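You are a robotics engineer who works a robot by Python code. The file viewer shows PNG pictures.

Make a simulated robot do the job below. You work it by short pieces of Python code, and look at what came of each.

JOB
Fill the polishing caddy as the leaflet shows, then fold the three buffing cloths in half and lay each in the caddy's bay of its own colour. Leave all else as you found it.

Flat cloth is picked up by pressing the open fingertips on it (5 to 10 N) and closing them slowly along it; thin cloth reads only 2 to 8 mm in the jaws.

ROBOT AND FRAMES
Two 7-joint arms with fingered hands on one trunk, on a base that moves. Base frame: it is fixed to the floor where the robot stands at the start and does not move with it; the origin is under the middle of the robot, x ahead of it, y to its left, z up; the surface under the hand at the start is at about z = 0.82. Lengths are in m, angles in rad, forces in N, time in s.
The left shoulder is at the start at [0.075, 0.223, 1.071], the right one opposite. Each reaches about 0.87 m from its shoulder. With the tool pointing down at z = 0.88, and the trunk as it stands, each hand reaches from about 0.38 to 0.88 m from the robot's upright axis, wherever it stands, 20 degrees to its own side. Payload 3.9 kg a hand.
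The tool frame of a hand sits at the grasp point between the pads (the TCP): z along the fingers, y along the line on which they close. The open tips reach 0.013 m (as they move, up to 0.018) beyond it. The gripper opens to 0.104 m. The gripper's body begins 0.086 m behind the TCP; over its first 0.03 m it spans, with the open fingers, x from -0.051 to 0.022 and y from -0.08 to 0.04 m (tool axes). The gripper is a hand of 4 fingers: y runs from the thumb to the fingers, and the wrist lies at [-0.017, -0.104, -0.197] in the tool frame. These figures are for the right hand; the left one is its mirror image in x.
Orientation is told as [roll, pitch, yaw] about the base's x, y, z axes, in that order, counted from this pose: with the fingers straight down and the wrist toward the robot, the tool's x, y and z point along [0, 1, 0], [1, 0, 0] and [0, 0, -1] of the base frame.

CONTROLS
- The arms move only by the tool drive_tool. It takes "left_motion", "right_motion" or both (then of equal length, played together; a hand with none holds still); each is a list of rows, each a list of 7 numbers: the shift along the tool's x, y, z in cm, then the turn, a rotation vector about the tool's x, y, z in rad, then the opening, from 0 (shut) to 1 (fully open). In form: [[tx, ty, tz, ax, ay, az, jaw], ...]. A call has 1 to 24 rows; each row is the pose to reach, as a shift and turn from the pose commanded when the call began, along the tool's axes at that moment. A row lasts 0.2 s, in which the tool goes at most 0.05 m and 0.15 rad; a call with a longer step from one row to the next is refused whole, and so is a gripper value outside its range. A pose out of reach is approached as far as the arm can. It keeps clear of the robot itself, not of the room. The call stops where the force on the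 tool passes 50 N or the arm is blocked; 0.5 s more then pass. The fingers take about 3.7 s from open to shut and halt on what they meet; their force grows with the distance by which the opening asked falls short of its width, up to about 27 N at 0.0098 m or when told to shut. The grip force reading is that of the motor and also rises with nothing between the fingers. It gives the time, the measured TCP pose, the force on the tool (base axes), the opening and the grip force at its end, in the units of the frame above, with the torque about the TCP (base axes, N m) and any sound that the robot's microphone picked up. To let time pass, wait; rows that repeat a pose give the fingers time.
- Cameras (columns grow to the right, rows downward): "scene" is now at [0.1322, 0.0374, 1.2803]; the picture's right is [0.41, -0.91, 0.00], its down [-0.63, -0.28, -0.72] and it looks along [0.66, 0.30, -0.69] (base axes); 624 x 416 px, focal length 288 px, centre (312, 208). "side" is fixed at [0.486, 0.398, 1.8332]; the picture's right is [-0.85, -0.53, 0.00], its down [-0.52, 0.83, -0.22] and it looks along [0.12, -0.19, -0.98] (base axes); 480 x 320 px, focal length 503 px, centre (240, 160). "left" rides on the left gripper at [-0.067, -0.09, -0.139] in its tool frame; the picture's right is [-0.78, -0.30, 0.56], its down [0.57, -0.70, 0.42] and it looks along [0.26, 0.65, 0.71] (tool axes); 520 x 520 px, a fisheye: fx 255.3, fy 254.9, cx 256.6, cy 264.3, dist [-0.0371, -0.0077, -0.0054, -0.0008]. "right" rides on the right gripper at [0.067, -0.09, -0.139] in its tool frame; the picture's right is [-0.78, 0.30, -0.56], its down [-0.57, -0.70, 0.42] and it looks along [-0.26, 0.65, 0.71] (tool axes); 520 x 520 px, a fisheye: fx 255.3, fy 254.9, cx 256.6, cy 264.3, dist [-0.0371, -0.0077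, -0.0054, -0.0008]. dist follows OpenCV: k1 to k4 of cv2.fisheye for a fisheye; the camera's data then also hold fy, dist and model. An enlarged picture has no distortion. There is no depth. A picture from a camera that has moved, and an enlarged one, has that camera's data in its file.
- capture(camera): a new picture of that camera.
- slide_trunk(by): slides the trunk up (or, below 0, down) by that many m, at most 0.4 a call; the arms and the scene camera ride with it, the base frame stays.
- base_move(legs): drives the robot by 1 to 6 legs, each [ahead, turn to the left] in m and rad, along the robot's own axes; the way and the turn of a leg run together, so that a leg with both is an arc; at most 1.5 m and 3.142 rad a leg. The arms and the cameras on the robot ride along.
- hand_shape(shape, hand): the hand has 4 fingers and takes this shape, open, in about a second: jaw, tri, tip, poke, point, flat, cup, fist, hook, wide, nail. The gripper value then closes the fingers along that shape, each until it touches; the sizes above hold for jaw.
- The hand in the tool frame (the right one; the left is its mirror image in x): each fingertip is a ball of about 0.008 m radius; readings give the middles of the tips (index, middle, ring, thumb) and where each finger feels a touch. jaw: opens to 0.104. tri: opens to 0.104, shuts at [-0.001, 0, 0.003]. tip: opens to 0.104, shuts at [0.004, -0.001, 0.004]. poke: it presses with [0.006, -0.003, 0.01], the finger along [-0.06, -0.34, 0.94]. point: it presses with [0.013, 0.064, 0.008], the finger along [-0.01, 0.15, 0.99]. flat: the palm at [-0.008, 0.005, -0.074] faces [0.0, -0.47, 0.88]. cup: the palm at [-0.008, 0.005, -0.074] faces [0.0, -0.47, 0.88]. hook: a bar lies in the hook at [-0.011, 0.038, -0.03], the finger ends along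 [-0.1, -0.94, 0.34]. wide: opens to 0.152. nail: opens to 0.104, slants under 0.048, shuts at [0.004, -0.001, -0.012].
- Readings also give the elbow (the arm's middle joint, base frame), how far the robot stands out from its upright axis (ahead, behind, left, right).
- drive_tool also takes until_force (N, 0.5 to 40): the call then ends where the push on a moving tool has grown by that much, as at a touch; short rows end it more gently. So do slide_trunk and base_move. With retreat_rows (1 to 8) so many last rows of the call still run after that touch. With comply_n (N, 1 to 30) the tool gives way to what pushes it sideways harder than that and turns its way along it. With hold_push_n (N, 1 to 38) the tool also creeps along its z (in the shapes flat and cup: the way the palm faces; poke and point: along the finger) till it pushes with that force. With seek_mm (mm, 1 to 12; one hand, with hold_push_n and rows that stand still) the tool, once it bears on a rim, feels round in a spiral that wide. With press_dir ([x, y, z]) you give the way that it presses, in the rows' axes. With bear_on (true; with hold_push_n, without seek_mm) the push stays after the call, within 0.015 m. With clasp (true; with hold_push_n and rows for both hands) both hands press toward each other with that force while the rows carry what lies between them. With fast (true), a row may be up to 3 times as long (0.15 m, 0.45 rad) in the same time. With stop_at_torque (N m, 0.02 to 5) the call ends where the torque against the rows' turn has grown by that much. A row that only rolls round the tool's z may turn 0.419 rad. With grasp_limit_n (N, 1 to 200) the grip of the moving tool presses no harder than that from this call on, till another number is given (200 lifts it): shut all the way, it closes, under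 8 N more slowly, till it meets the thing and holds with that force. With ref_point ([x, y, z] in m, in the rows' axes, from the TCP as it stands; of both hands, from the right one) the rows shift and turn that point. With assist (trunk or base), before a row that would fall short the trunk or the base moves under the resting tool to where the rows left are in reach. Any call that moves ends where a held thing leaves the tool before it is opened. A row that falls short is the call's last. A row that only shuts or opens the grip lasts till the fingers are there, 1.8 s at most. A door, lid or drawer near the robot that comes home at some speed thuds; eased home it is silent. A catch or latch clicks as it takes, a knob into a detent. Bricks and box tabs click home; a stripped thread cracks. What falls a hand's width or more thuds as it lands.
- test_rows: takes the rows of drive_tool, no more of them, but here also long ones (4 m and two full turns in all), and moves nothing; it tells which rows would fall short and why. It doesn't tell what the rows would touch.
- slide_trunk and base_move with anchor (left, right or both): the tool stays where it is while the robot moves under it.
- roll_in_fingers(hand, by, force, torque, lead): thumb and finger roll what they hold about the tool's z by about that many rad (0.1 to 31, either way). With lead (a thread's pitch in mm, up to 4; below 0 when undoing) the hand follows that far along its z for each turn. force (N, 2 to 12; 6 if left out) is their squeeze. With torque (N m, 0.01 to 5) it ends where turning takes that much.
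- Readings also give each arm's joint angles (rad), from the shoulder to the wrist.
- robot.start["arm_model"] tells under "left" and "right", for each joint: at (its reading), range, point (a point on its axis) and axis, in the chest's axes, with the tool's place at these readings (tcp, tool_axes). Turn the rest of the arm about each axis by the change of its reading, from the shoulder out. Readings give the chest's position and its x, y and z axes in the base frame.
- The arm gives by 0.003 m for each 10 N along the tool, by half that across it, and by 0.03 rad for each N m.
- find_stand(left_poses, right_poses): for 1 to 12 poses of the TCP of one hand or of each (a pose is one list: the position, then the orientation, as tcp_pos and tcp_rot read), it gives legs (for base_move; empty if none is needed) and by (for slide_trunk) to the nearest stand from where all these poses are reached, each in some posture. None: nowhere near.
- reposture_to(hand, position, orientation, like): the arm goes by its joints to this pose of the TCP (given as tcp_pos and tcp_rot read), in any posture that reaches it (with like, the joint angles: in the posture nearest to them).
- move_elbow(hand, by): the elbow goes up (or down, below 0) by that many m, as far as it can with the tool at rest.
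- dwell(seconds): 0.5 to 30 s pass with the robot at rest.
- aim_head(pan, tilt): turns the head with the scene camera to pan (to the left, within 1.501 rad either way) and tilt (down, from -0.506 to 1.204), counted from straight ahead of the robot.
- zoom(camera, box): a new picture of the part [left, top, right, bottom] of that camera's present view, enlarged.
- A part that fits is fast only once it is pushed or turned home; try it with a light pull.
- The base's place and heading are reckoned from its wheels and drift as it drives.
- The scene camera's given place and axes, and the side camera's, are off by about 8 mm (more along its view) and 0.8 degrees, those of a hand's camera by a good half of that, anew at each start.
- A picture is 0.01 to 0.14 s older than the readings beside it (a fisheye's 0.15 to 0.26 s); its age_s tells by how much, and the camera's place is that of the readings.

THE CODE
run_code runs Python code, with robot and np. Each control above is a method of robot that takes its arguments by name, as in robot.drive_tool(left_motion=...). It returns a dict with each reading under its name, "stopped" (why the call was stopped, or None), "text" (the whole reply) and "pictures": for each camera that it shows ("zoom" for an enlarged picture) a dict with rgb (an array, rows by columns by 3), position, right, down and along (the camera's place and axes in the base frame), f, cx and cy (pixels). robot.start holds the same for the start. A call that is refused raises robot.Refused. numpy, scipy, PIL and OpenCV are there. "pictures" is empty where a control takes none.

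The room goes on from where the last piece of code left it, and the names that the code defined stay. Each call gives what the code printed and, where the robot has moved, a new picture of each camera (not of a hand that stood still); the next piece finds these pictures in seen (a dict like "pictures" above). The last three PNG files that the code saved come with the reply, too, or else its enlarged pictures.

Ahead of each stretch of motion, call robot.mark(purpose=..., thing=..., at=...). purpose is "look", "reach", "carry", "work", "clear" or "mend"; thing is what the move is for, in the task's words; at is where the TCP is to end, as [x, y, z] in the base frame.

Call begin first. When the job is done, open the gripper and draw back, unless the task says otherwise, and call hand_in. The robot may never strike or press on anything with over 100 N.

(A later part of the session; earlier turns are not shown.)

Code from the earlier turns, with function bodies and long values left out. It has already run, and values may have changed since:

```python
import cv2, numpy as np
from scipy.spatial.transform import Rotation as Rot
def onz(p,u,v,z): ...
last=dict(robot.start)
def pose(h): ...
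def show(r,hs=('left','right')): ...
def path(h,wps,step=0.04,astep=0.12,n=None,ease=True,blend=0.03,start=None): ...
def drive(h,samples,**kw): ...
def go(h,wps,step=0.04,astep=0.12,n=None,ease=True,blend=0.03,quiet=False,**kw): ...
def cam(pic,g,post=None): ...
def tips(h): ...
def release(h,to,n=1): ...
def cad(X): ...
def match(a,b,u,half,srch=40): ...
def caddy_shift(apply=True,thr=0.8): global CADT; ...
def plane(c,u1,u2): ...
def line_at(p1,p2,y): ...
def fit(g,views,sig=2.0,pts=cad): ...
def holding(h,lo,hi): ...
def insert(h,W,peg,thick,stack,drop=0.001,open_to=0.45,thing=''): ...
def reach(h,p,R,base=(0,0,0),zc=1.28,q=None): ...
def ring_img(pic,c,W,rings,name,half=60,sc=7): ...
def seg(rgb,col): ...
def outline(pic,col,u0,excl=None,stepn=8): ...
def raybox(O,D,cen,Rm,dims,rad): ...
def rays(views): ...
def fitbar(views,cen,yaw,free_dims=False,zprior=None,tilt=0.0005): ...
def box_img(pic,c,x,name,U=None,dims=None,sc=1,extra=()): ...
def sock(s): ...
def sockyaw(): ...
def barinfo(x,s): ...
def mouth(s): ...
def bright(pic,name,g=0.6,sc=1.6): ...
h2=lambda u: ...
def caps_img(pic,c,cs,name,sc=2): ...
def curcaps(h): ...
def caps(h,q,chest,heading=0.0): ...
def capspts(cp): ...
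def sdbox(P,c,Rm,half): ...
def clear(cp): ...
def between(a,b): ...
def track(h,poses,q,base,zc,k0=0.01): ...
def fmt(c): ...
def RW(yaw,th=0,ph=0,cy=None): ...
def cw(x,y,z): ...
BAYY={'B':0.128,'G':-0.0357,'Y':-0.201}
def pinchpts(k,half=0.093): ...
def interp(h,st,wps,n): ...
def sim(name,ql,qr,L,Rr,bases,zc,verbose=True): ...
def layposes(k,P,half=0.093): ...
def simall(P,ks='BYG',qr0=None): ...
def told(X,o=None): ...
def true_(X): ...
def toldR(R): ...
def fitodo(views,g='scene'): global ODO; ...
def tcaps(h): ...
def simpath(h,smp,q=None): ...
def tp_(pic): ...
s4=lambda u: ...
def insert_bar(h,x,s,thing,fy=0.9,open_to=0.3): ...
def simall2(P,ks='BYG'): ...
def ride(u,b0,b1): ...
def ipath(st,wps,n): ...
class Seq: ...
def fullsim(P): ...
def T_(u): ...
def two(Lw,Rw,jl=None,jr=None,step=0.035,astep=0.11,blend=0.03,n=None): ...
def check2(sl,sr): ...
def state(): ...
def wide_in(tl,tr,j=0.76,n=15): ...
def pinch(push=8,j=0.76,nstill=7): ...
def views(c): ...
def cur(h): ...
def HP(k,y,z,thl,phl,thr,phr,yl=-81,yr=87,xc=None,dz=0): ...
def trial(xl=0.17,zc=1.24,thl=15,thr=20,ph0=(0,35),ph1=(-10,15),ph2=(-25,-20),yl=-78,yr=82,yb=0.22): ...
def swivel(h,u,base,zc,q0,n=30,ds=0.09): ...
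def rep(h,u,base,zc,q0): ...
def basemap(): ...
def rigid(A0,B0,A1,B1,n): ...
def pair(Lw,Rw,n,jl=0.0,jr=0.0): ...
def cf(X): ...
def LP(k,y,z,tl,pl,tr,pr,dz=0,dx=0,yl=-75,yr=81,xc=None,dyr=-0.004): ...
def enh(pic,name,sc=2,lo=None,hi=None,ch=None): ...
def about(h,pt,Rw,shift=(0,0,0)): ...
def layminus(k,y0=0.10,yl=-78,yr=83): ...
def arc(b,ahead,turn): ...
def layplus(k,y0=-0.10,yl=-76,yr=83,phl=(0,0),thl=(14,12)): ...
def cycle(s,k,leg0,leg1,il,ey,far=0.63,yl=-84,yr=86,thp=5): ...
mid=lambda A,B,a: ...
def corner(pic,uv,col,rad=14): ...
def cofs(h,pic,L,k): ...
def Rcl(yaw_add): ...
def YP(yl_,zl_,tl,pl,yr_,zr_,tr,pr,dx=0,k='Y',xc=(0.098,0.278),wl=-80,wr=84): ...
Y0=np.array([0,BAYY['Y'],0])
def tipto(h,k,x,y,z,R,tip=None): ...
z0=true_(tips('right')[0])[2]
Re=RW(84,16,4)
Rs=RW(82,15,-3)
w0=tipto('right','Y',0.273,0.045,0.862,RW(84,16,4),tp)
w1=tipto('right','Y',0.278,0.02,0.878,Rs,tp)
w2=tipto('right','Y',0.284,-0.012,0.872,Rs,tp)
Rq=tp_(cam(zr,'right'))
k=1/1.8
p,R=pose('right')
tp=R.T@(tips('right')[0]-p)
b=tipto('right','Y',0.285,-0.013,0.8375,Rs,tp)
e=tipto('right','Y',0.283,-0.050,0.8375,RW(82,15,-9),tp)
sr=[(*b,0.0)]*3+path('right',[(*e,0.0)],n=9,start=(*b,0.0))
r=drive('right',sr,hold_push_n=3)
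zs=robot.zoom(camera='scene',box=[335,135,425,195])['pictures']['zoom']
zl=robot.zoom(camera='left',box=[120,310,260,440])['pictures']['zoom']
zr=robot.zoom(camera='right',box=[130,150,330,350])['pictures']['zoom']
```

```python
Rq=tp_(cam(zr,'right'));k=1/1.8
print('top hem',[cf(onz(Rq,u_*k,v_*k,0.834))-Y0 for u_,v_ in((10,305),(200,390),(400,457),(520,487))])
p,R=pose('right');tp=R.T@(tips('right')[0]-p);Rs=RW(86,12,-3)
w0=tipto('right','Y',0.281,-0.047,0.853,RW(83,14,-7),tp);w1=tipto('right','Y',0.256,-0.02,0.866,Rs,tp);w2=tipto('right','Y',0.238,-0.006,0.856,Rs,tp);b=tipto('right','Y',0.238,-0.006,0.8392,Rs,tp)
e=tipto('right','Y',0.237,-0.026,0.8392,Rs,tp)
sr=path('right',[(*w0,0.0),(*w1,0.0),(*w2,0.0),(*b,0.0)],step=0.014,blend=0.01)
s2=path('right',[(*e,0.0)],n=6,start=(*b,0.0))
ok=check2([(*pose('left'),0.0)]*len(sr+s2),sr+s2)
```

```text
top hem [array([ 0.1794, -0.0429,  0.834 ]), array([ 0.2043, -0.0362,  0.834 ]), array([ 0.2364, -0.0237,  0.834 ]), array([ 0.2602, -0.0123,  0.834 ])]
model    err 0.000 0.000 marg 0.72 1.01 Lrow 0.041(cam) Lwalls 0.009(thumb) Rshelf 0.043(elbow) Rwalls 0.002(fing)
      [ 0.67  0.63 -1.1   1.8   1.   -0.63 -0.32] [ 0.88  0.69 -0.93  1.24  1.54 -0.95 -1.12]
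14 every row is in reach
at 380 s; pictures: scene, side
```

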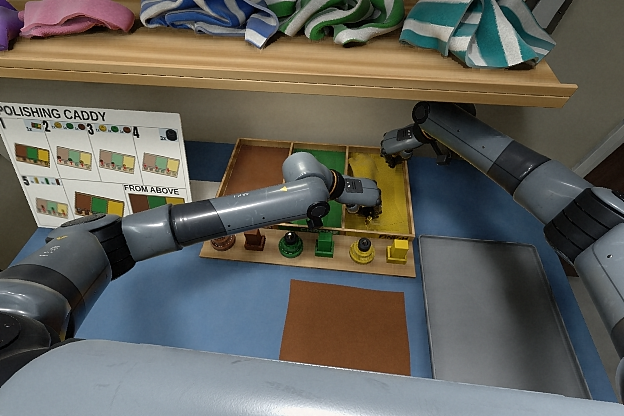

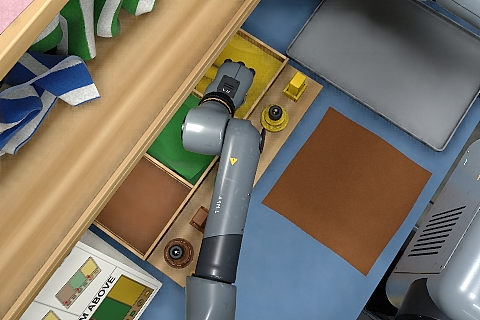

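```python
w1=tipto('right','Y',0.263,-0.022,0.866,Rs,tp);w2=tipto('right','Y',0.248,-0.006,0.856,Rs,tp);b=tipto('right','Y',0.248,-0.006,0.8390,Rs,tp);e=tipto('right','Y',0.247,-0.027,0.8390,Rs,tp)
sr=path('right',[(*w0,0.0),(*w1,0.0),(*w2,0.0),(*b,0.0)],step=0.014,blend=0.01)
robot.mark(purpose='mend',thing='yellow buffing cloth (top flap)',at=list(np.round(e[0],3)))
r=drive('right',sr);print(r['right_force'],cf(true_(tips('right')[0]))-Y0)
r=drive('right',path('right',[(*e,0.0)],n=6,start=(*b,0.0)));show(r,('right',));print([cf(true_(t))-Y0 for t in tips('right')])
zs=robot.zoom(camera='scene',box=[335,135,425,195])['pictures']['zoom'];enh(zs,'c.png',1.8)
zl=robot.zoom(camera='left',box=[120,310,260,440])['pictures']['zoom'];enh(zl,'a.png',1.8)
zr=robot.zoom(camera='right',box=[130,200,330,400])['pictures']['zoom'];enh(zr,'b.png',1.8)
```

```text
[0.4, 0.1, 0.6] [ 0.2478 -0.0054  0.8385]
t 383.6 stopped: None
  right pos [0.8474, 0.0199, 0.8443] rot [-0.208, 0.037, 1.45] F [0.2, 0.2, 0.7] T [-0.08, 0.02, 0.01] gap 0.0 gf 3.0
[array([ 0.2468, -0.024 ,  0.8374]), array([ 0.2644, -0.027 ,  0.8425]), array([ 0.2675, -0.0328,  0.915 ]), array([ 0.2525, -0.0337,  0.8443])]
at 384 s; pictures: scene, right, side, c.png, a.png, b.png
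```

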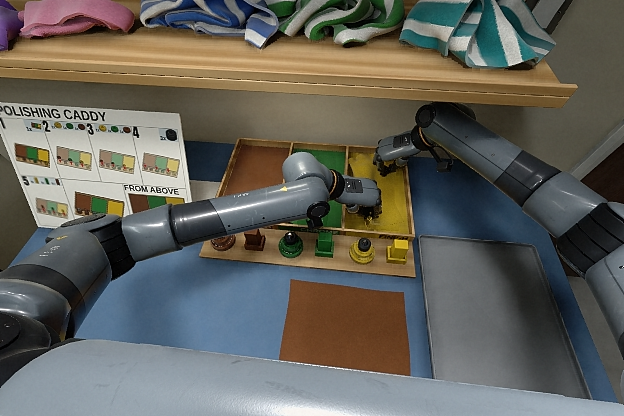

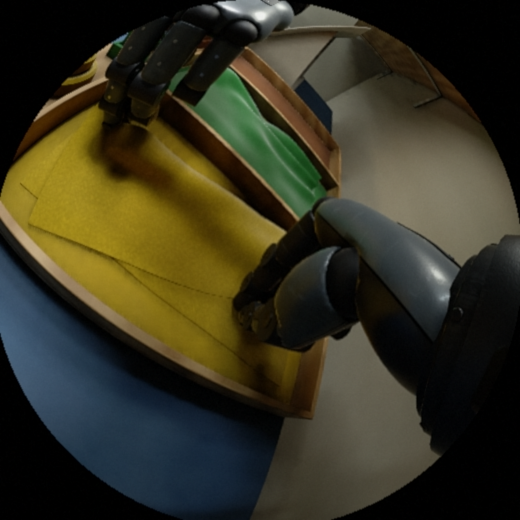

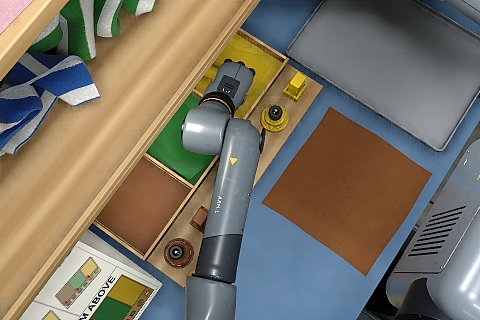

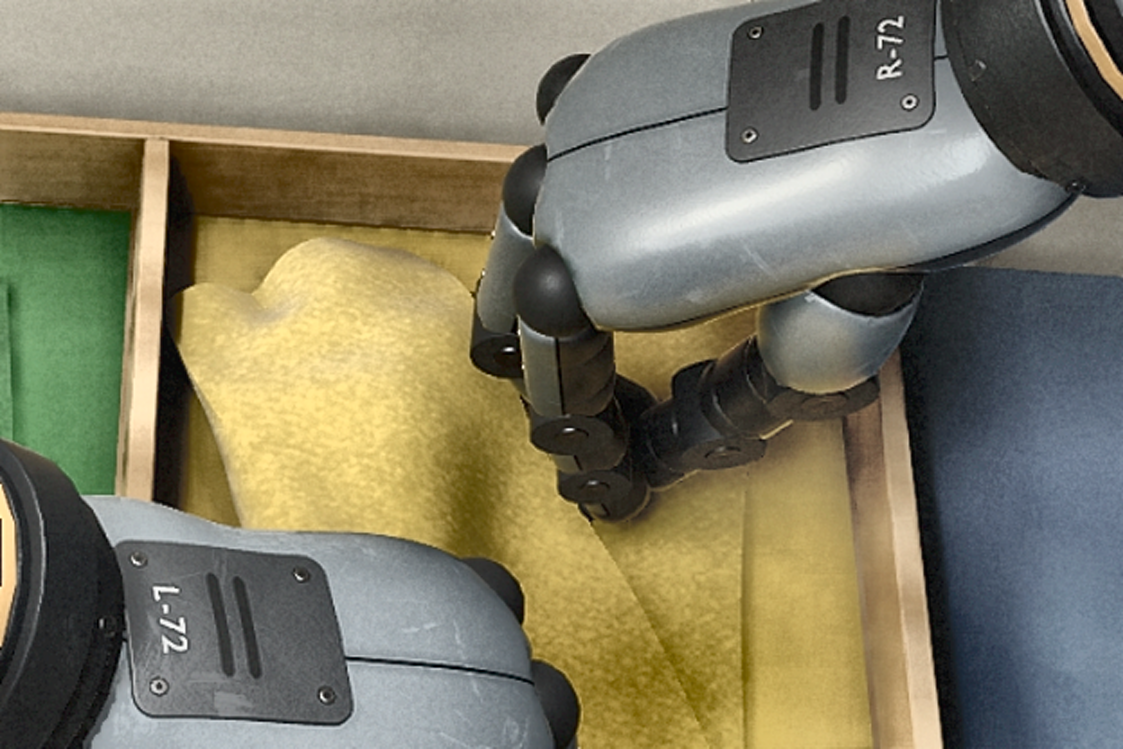

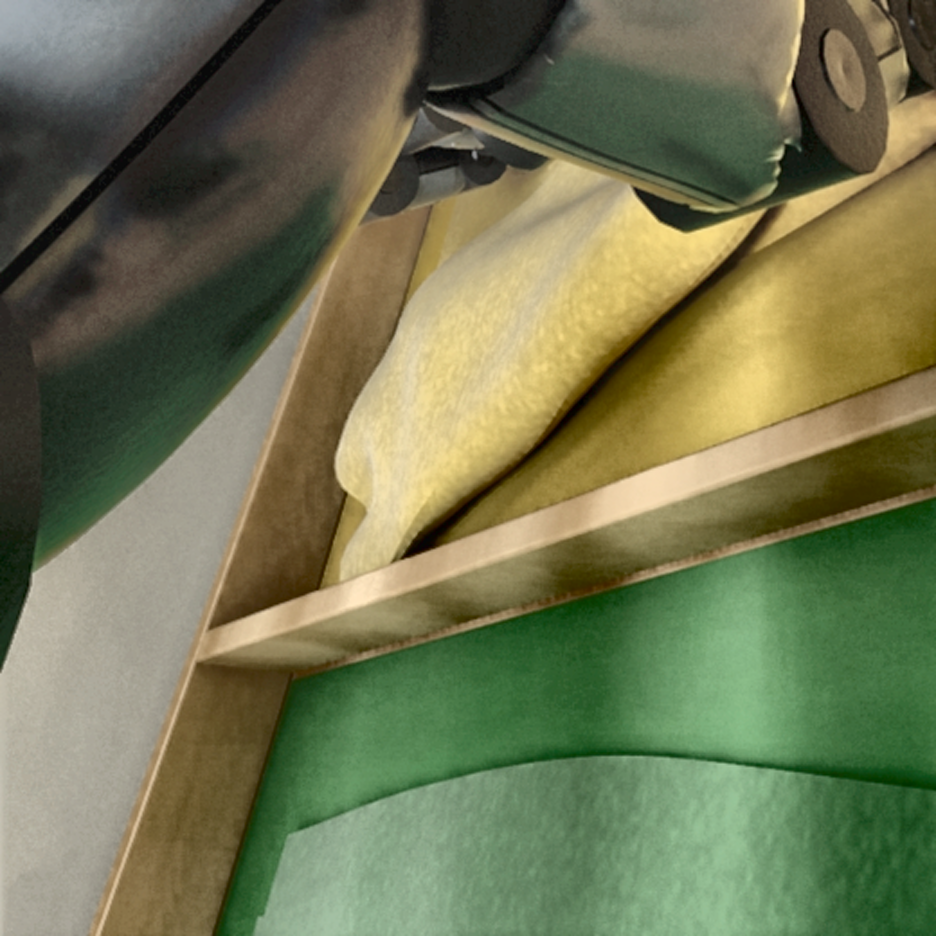

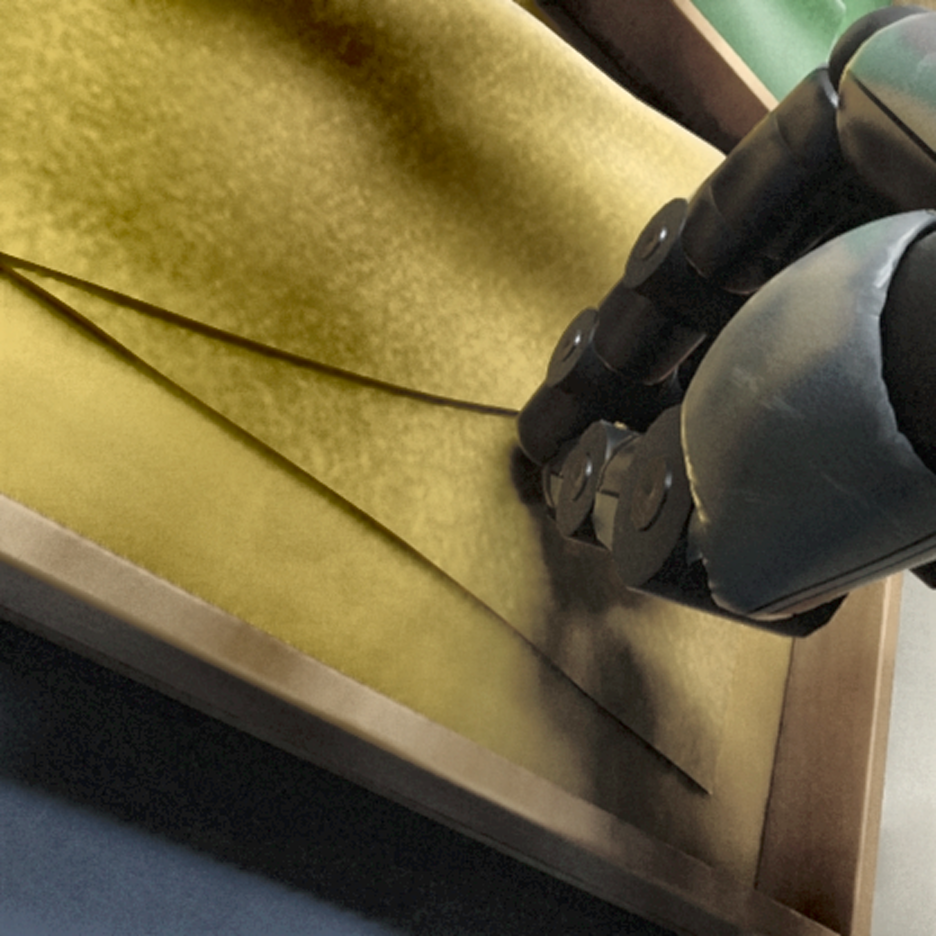

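```python
p,R=pose('right');tp=R.T@(tips('right')[0]-p);print(tp)
b=tipto('right','Y',0.248,-0.005,0.8378,Rs,tp);u=tipto('right','Y',0.248,-0.008,0.8405,Rs,tp)
r=drive('right',path('right',[(*u,0.0),(*b,0.0)],n=4,blend=0.002));f0=r['right_force'];print(f0,cf(true_(tips('right')[0]))-Y0,r['right_grasp_force'])
r=drive('right',[(*b,0.0)]*8,hold_push_n=1.8);print(r['right_force'],r.get('right_mean force'),r['right_ft_torque'],cf(true_(tips('right')[0]))-Y0,r['right_grasp_force'],r.get('right_touch'))
zr=robot.zoom(camera='right',box=[180,250,300,370])['pictures']['zoom'];enh(zr,'b.png',1.8)
```

```text
[0.0071 0.0062 0.0053]
[0.3, -0.3, 0.8] [ 0.2479 -0.0089  0.8399] 26.6
[0.4, 0.1, 1.9] [0.56, 0.02, 1.43] [-0.05, 0.08, 0.04] [ 0.2471 -0.0094  0.8372] 27.4 None
at 387 s; pictures: scene, right, side, b.png
```

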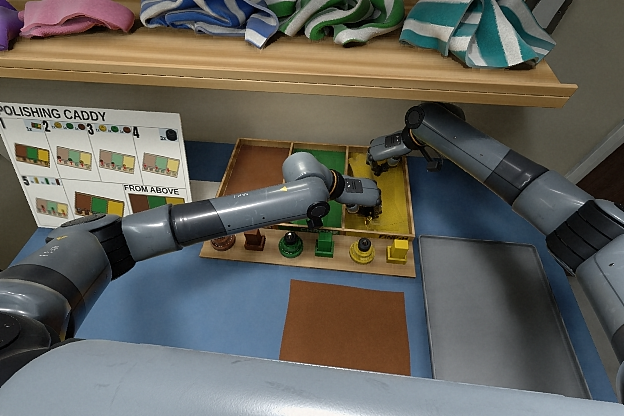

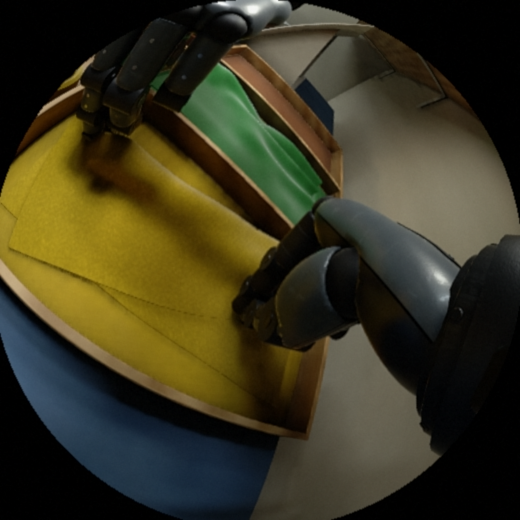

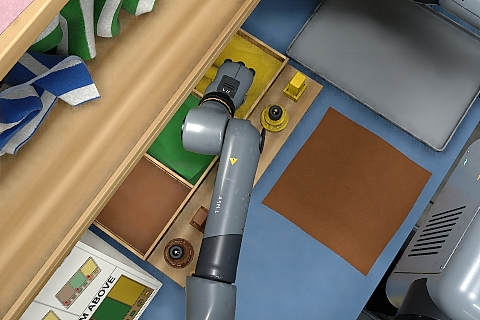

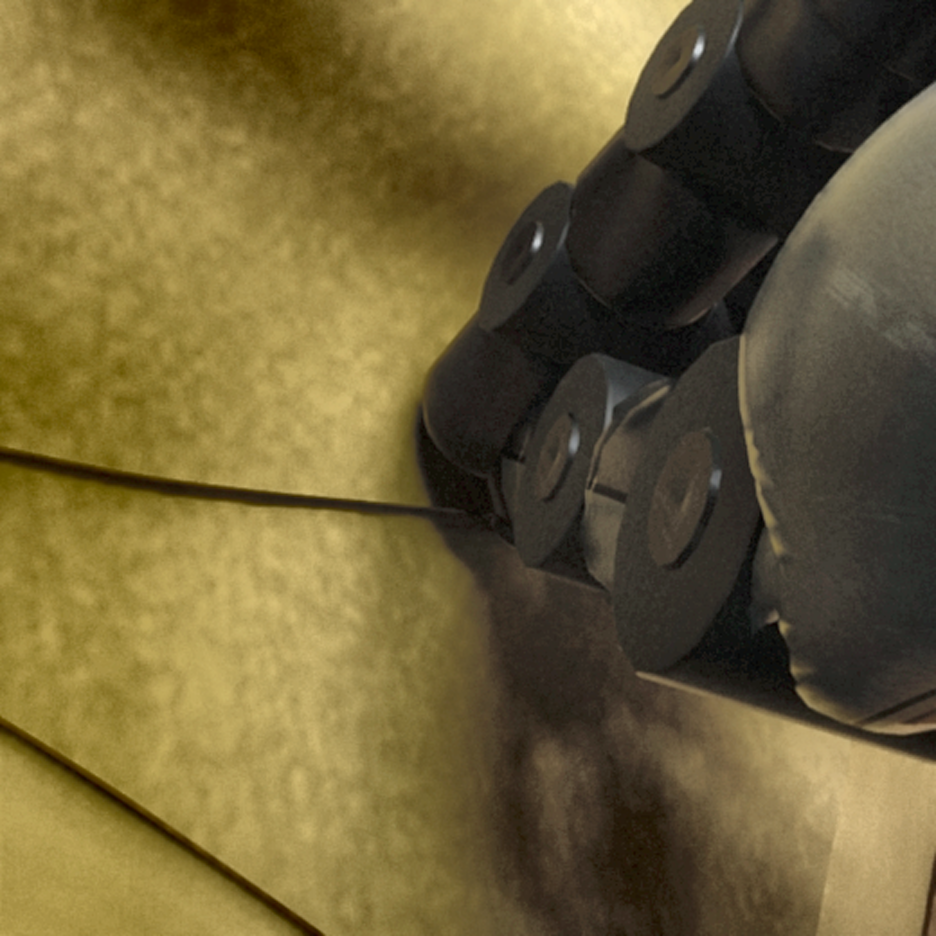

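```python
p,R=pose('right');ey=told(cw(0,1,0))-told(cw(0,0,0))
r=drive('right',path('right',[(p-ey*0.02,R,0.0)],n=6),hold_push_n=1.8);show(r,('right',));print(cf(true_(tips('right')[0]))-Y0)
zs=robot.zoom(camera='scene',box=[335,135,425,195])['pictures']['zoom'];enh(zs,'c.png',1.8)
zl=robot.zoom(camera='left',box=[120,310,260,440])['pictures']['zoom'];enh(zl,'a.png',1.8)
zr=robot.zoom(camera='right',box=[130,200,330,400])['pictures']['zoom'];enh(zr,'b.png',1.8)
```

```text
t 390.5 stopped: None
  right pos [0.8489, 0.0188, 0.8427] rot [-0.209, 0.046, 1.45] F [0.4, 0.5, 1.6] T [-0.04, 0.06, 0.02] gap 0.0 gf 27.2
[ 0.2475 -0.0291  0.8375]
at 392 s; pictures: scene, right, side, c.png, a.png, b.png
```

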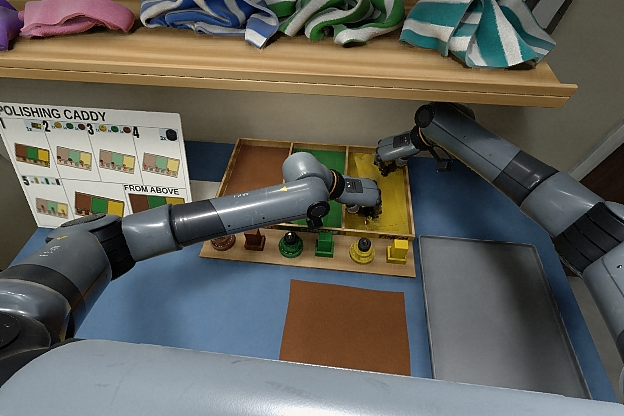

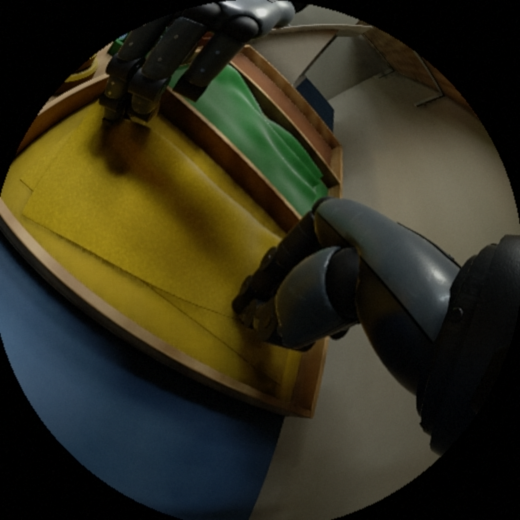

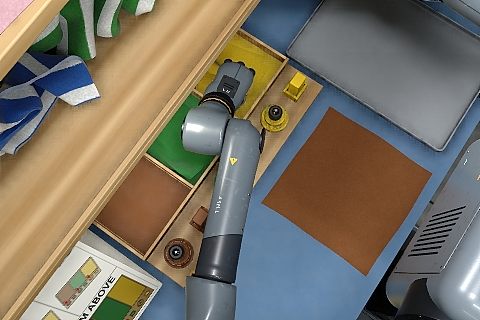

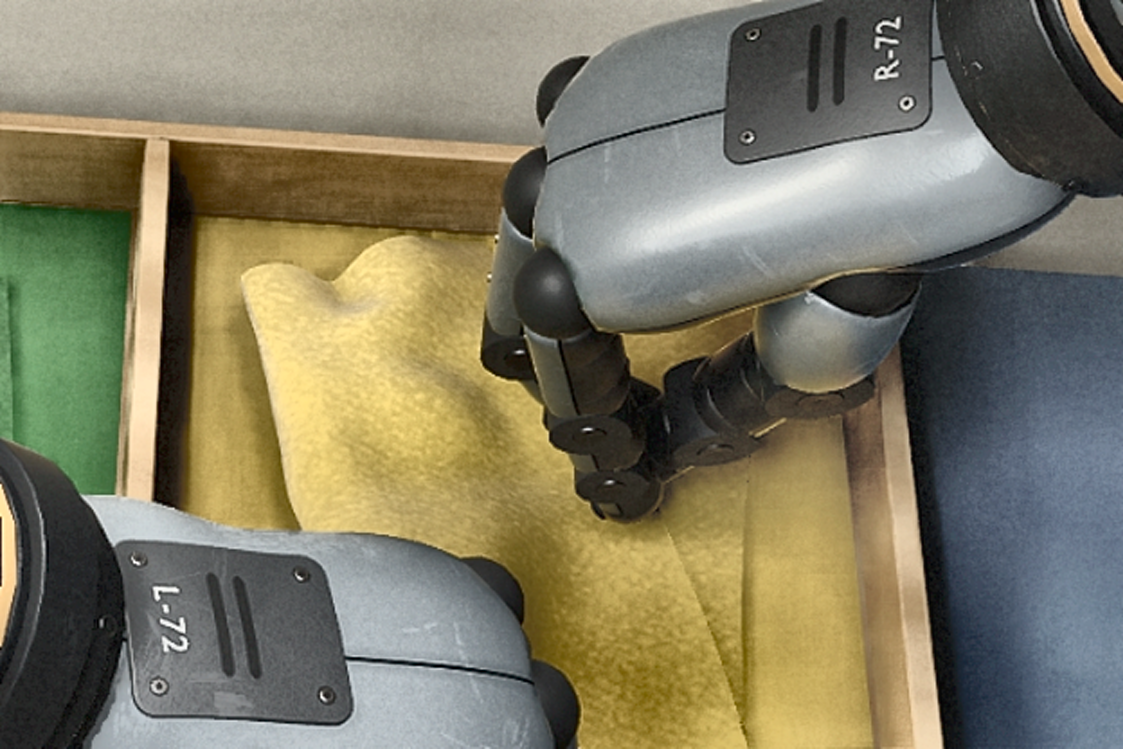

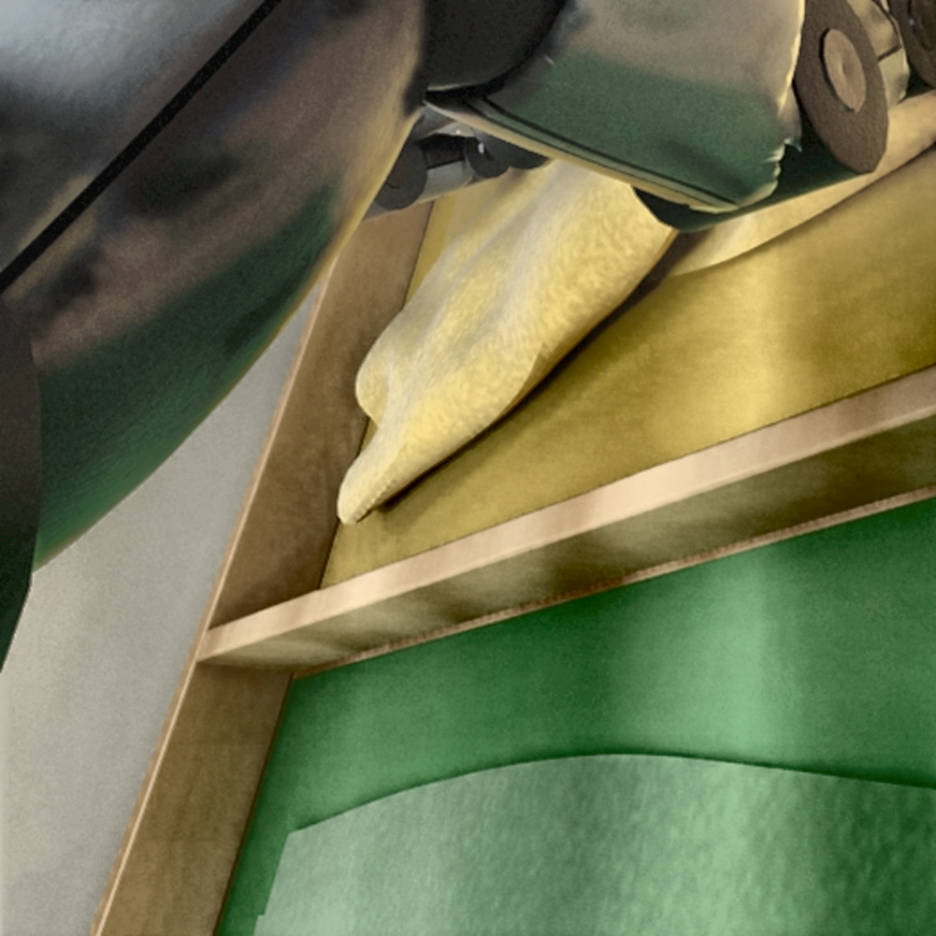

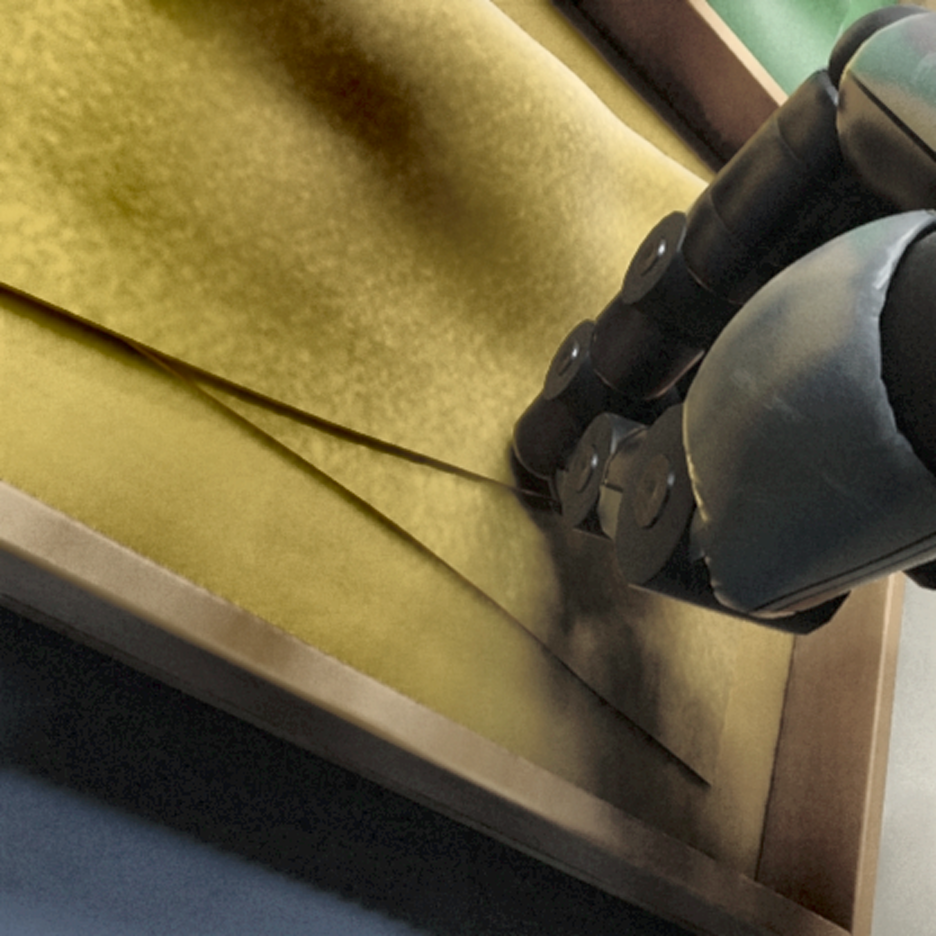

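```python
import inspect
zs=robot.zoom(camera='scene',box=[300,135,450,240])['pictures']['zoom'];enh(zs,'a.png',1.5)
zl=robot.capture(camera='left')['pictures']['left'];enh(zl,'b.png',1.7)
zr=robot.capture(camera='right')['pictures']['right'];enh(zr,'c.png',1.7)
state()
```

```text
L [0.674, 0.637, -1.098, 1.799, 0.995, -0.632, -0.316] row 0.041(cam) walls 0.010(thumb) 
R [0.904, 0.639, -0.916, 1.154, 1.539, -0.977, -1.162] walls 0.000(fing) (np.float64(0.088), 'palm2', 'palm1') [0.1827, 0.1857, 1.2436]
at 395 s; pictures: a.png, b.png, c.png
```

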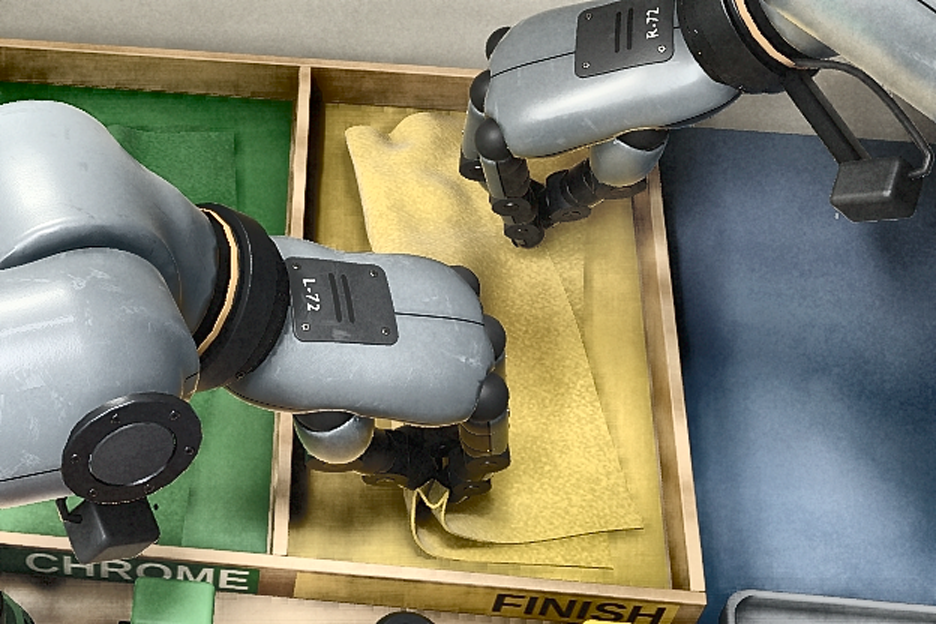

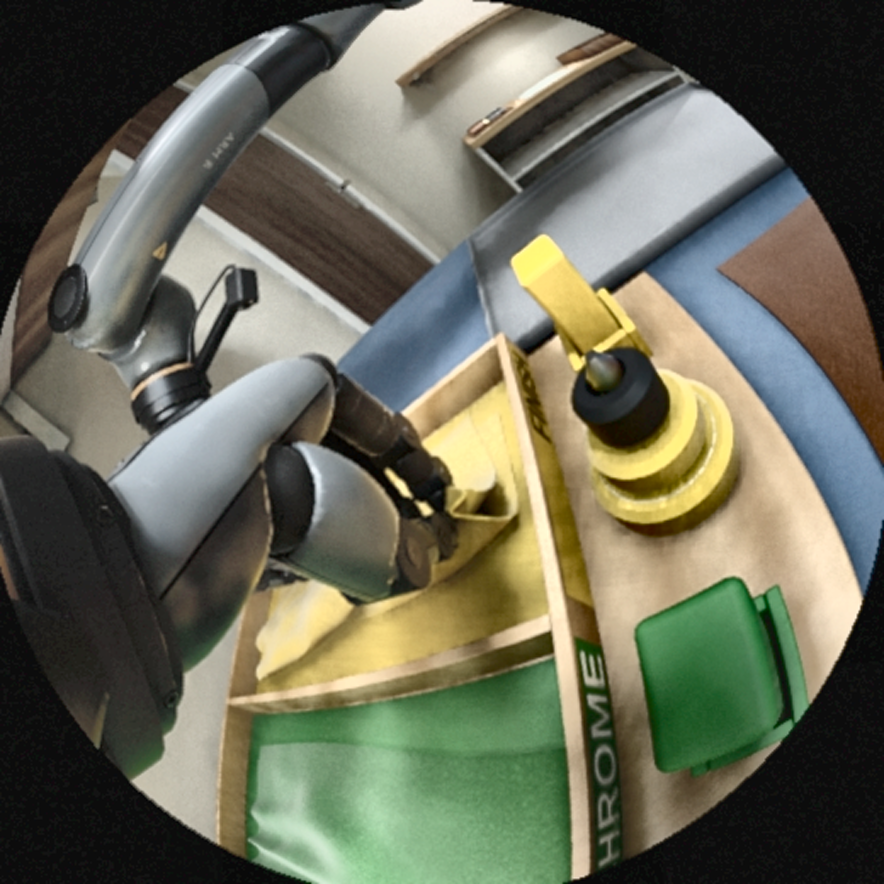

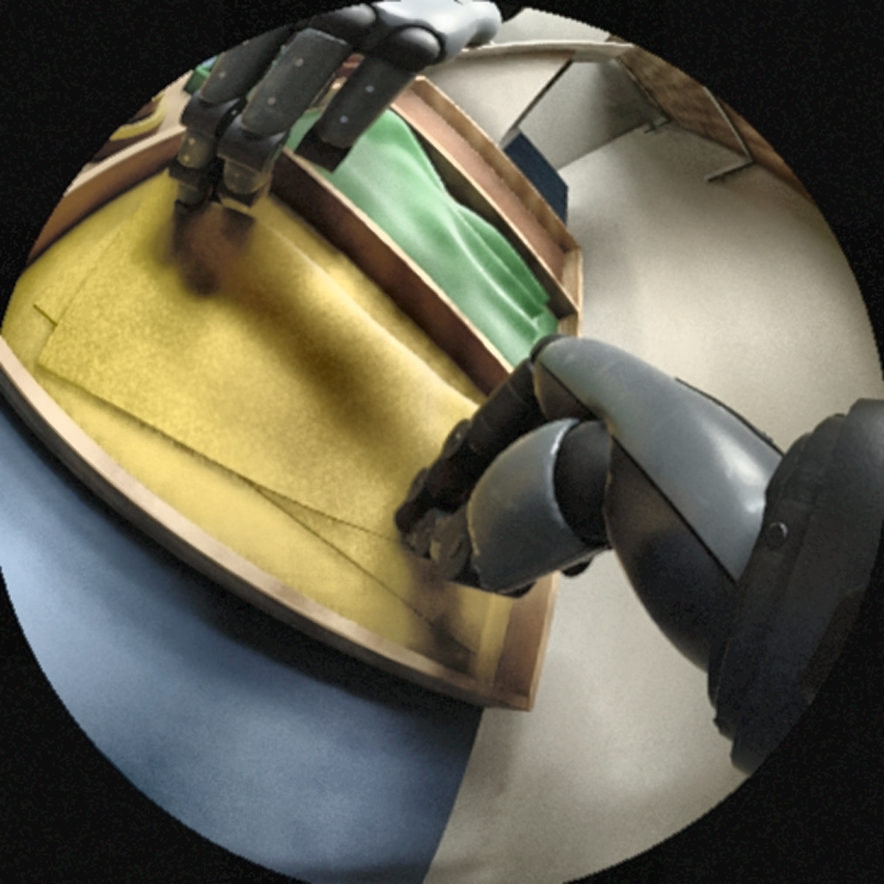

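```python
p,R=pose('right');tp=R.T@(tips('right')[0]-p)
print(tp,[cf(true_(t))-[0,BAYY['Y'],0] for t in tips('right')],last['right_force'],last['left_force'])
print(Rot.from_matrix(cur('right')[1].T@RW(86,12,-3)).magnitude())
z=robot.zoom(camera='right',box=[170,270,350,430])['pictures']['zoom'];enh(z,'a.png',1.6)
```

```text
[0.0073 0.0021 0.0037] [array([ 0.2475, -0.0291,  0.8375]), array([ 0.2658, -0.0301,  0.8411]), array([ 0.2698, -0.0343,  0.9116]), array([ 0.255 , -0.0327,  0.8432])] [0.4, 0.5, 1.6] [0.2, 0.2, 0.3]
0.009307573614827694
at 397 s; pictures: a.png
```

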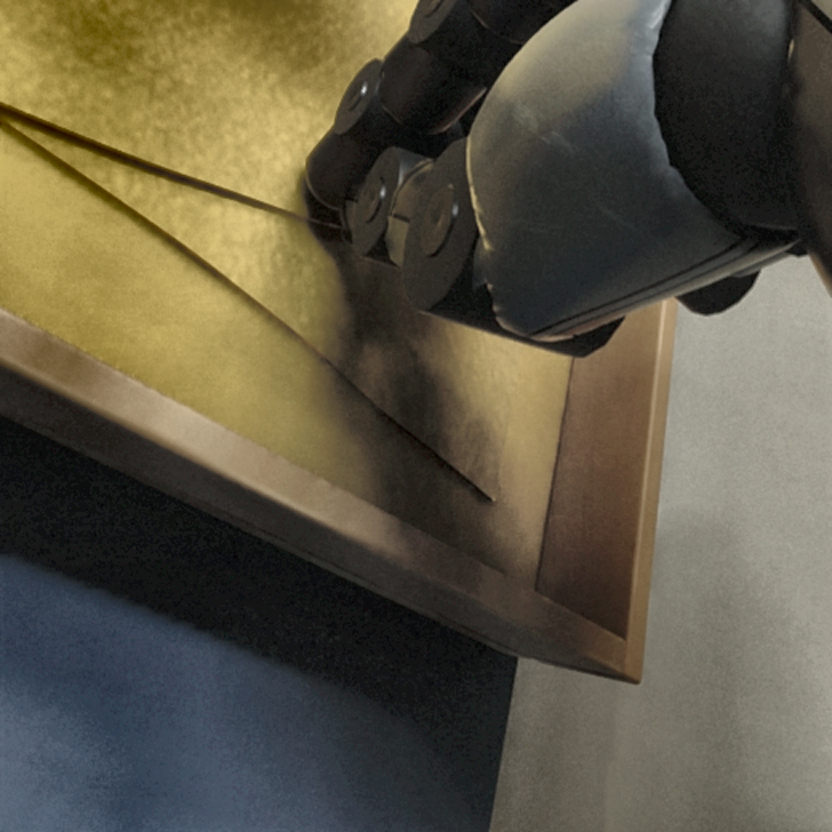

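```python
Rs2=RW(86,12,-9)
w=tipto('right','Y',0.2465,-0.049,0.8375,Rs2,tp)
robot.mark(purpose='work',thing='yellow cloth',at=w[0].tolist())
r=go('right',[(w[0],w[1],0)],n=6,hold_push_n=1.8)
print([cf(true_(t))-[0,BAYY['Y'],0] for t in tips('right')])
zs=robot.zoom(camera='scene',box=[300,135,450,240])['pictures']['zoom'];enh(zs,'a.png',1.5)
z=robot.zoom(camera='right',box=[130,230,350,430])['pictures']['zoom'];enh(z,'b.png',1.6)
z=robot.zoom(camera='left',box=[120,310,260,440])['pictures']['zoom'];enh(z,'c.png',1.6)
```

```text
t 398.3 stopped: None
  right pos [0.8468, -0.0006, 0.8436] rot [-0.218, 0.136, 1.451] F [0.0, 0.3, 2.1] T [-0.02, 0.09, 0.03] gap 0.0 gf 27.1
[array([ 0.2464, -0.049 ,  0.8382]), array([ 0.2646, -0.0497,  0.842 ]), array([ 0.2685, -0.0476,  0.9125]), array([ 0.2539, -0.0522,  0.8443])]
at 399 s; pictures: scene, right, side, a.png, b.png, c.png
```

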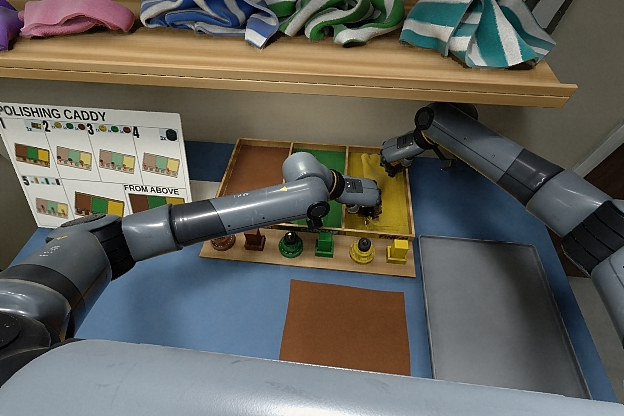

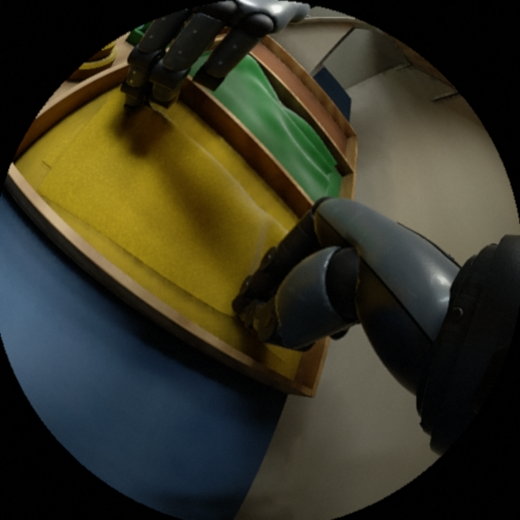

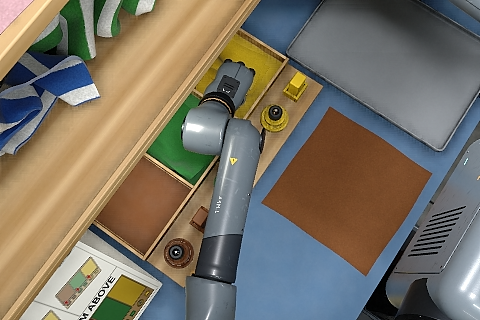

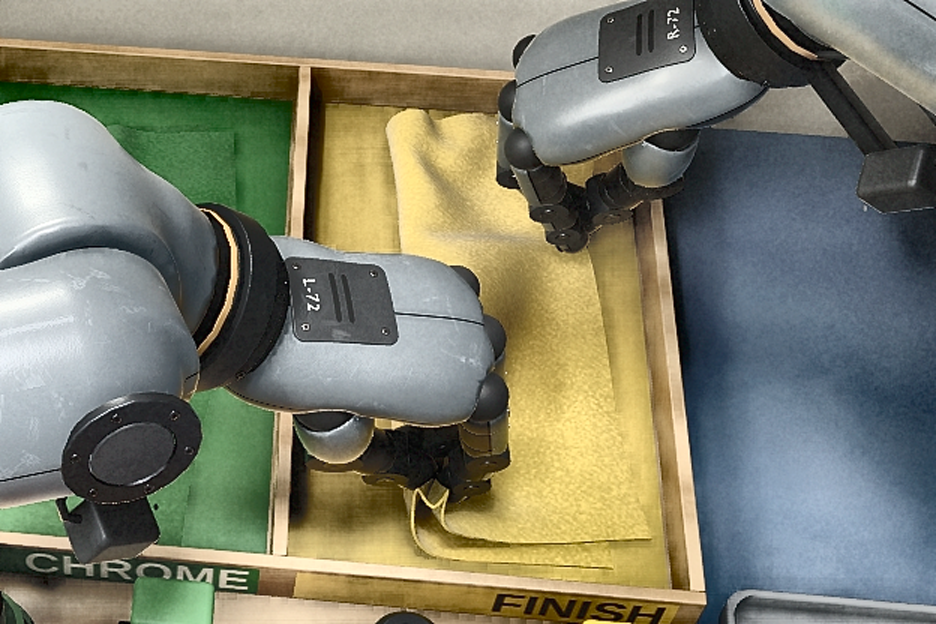

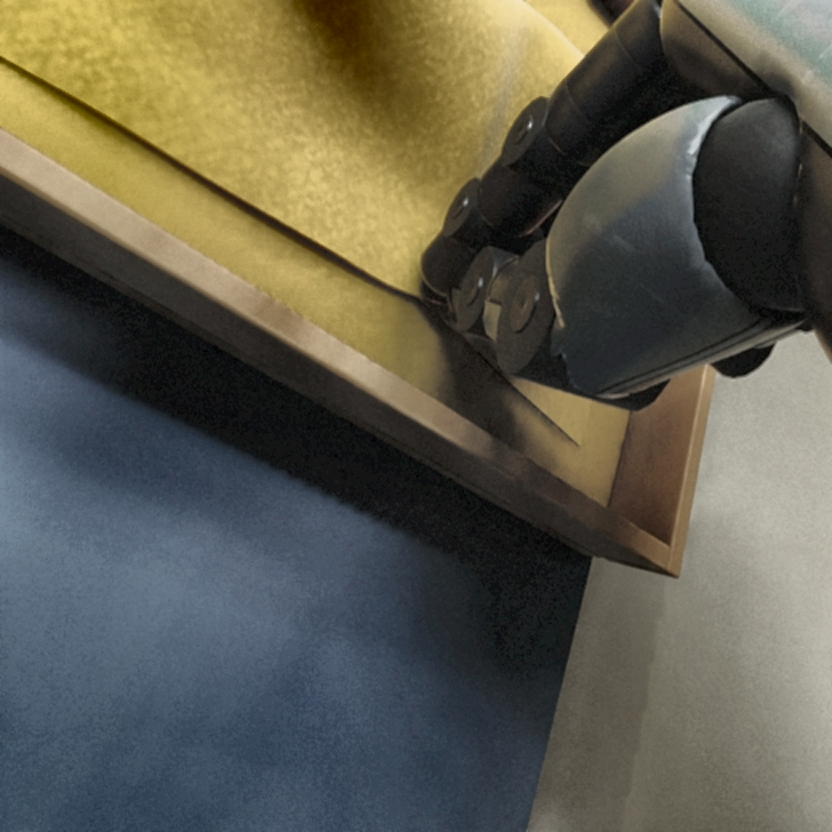

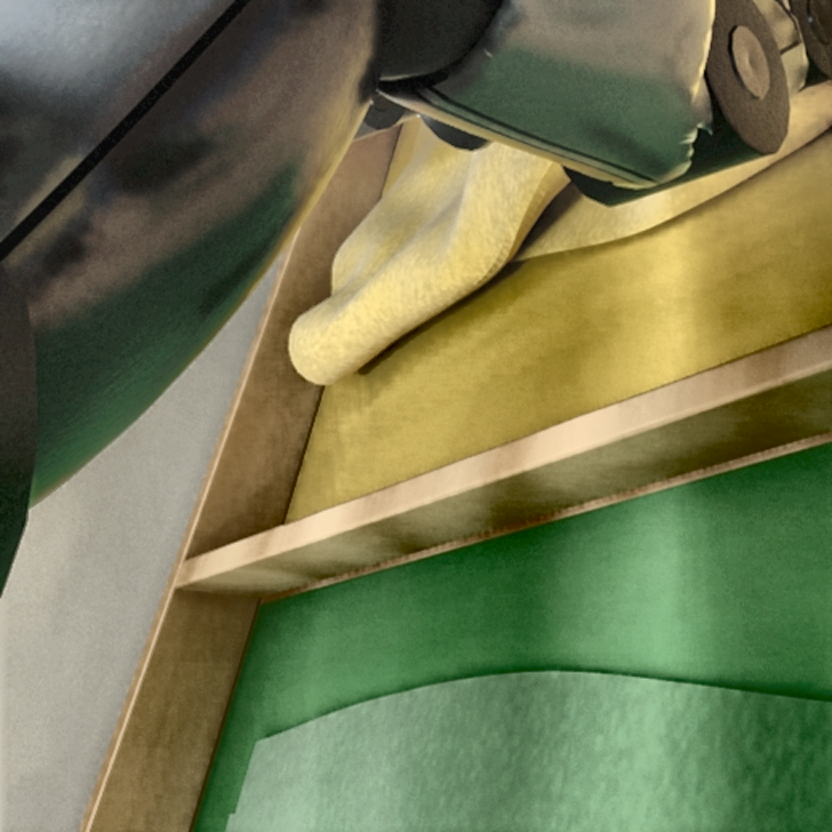

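```python
a=T_((cw(0.095,BAYY['Y']+0.033,0.866),RW(-80,10,-8)))
b=T_((cw(0.085,BAYY['Y']+0.05,0.93),RW(-80,12,-4)))
robot.mark(purpose='clear',thing='yellow cloth',at=b[0].tolist())
r=go('left',[(a[0],a[1],0.0)],n=2)
release('left',0.22)
r=go('left',[(b[0],b[1],0.25)],n=4)
zs=robot.zoom(camera='scene',box=[300,135,450,240])['pictures']['zoom'];enh(zs,'a.png',1.5)
zr=robot.zoom(camera='right',box=[10,60,330,380])['pictures']['zoom'];enh(zr,'b.png',1.6)
zl=robot.zoom(camera='left',box=[140,200,340,400])['pictures']['zoom'];enh(zl,'c.png',1.6)
```

```text
t 400.1 stopped: None
  left pos [0.6934, 0.0914, 0.8661] rot [0.148, -0.162, -1.449] F [0.5, -0.2, -0.1] T [0.04, 0.01, -0.02] gap 0.0007 gf 27.5
t 401.3 stopped: None
  left pos [0.6933, 0.0914, 0.8661] rot [0.147, -0.164, -1.449] F [0.3, 0.0, 0.2] T [0.05, 0.04, -0.05] gap 0.023 gf 0.1
t 402.5 stopped: None
  left pos [0.684, 0.1079, 0.9302] rot [0.194, -0.11, -1.454] F [0.4, -0.3, -0.1] T [0.06, 0.05, -0.06] gap 0.0256 gf 0.1
at 403 s; pictures: scene, left, side, a.png, b.png, c.png
```

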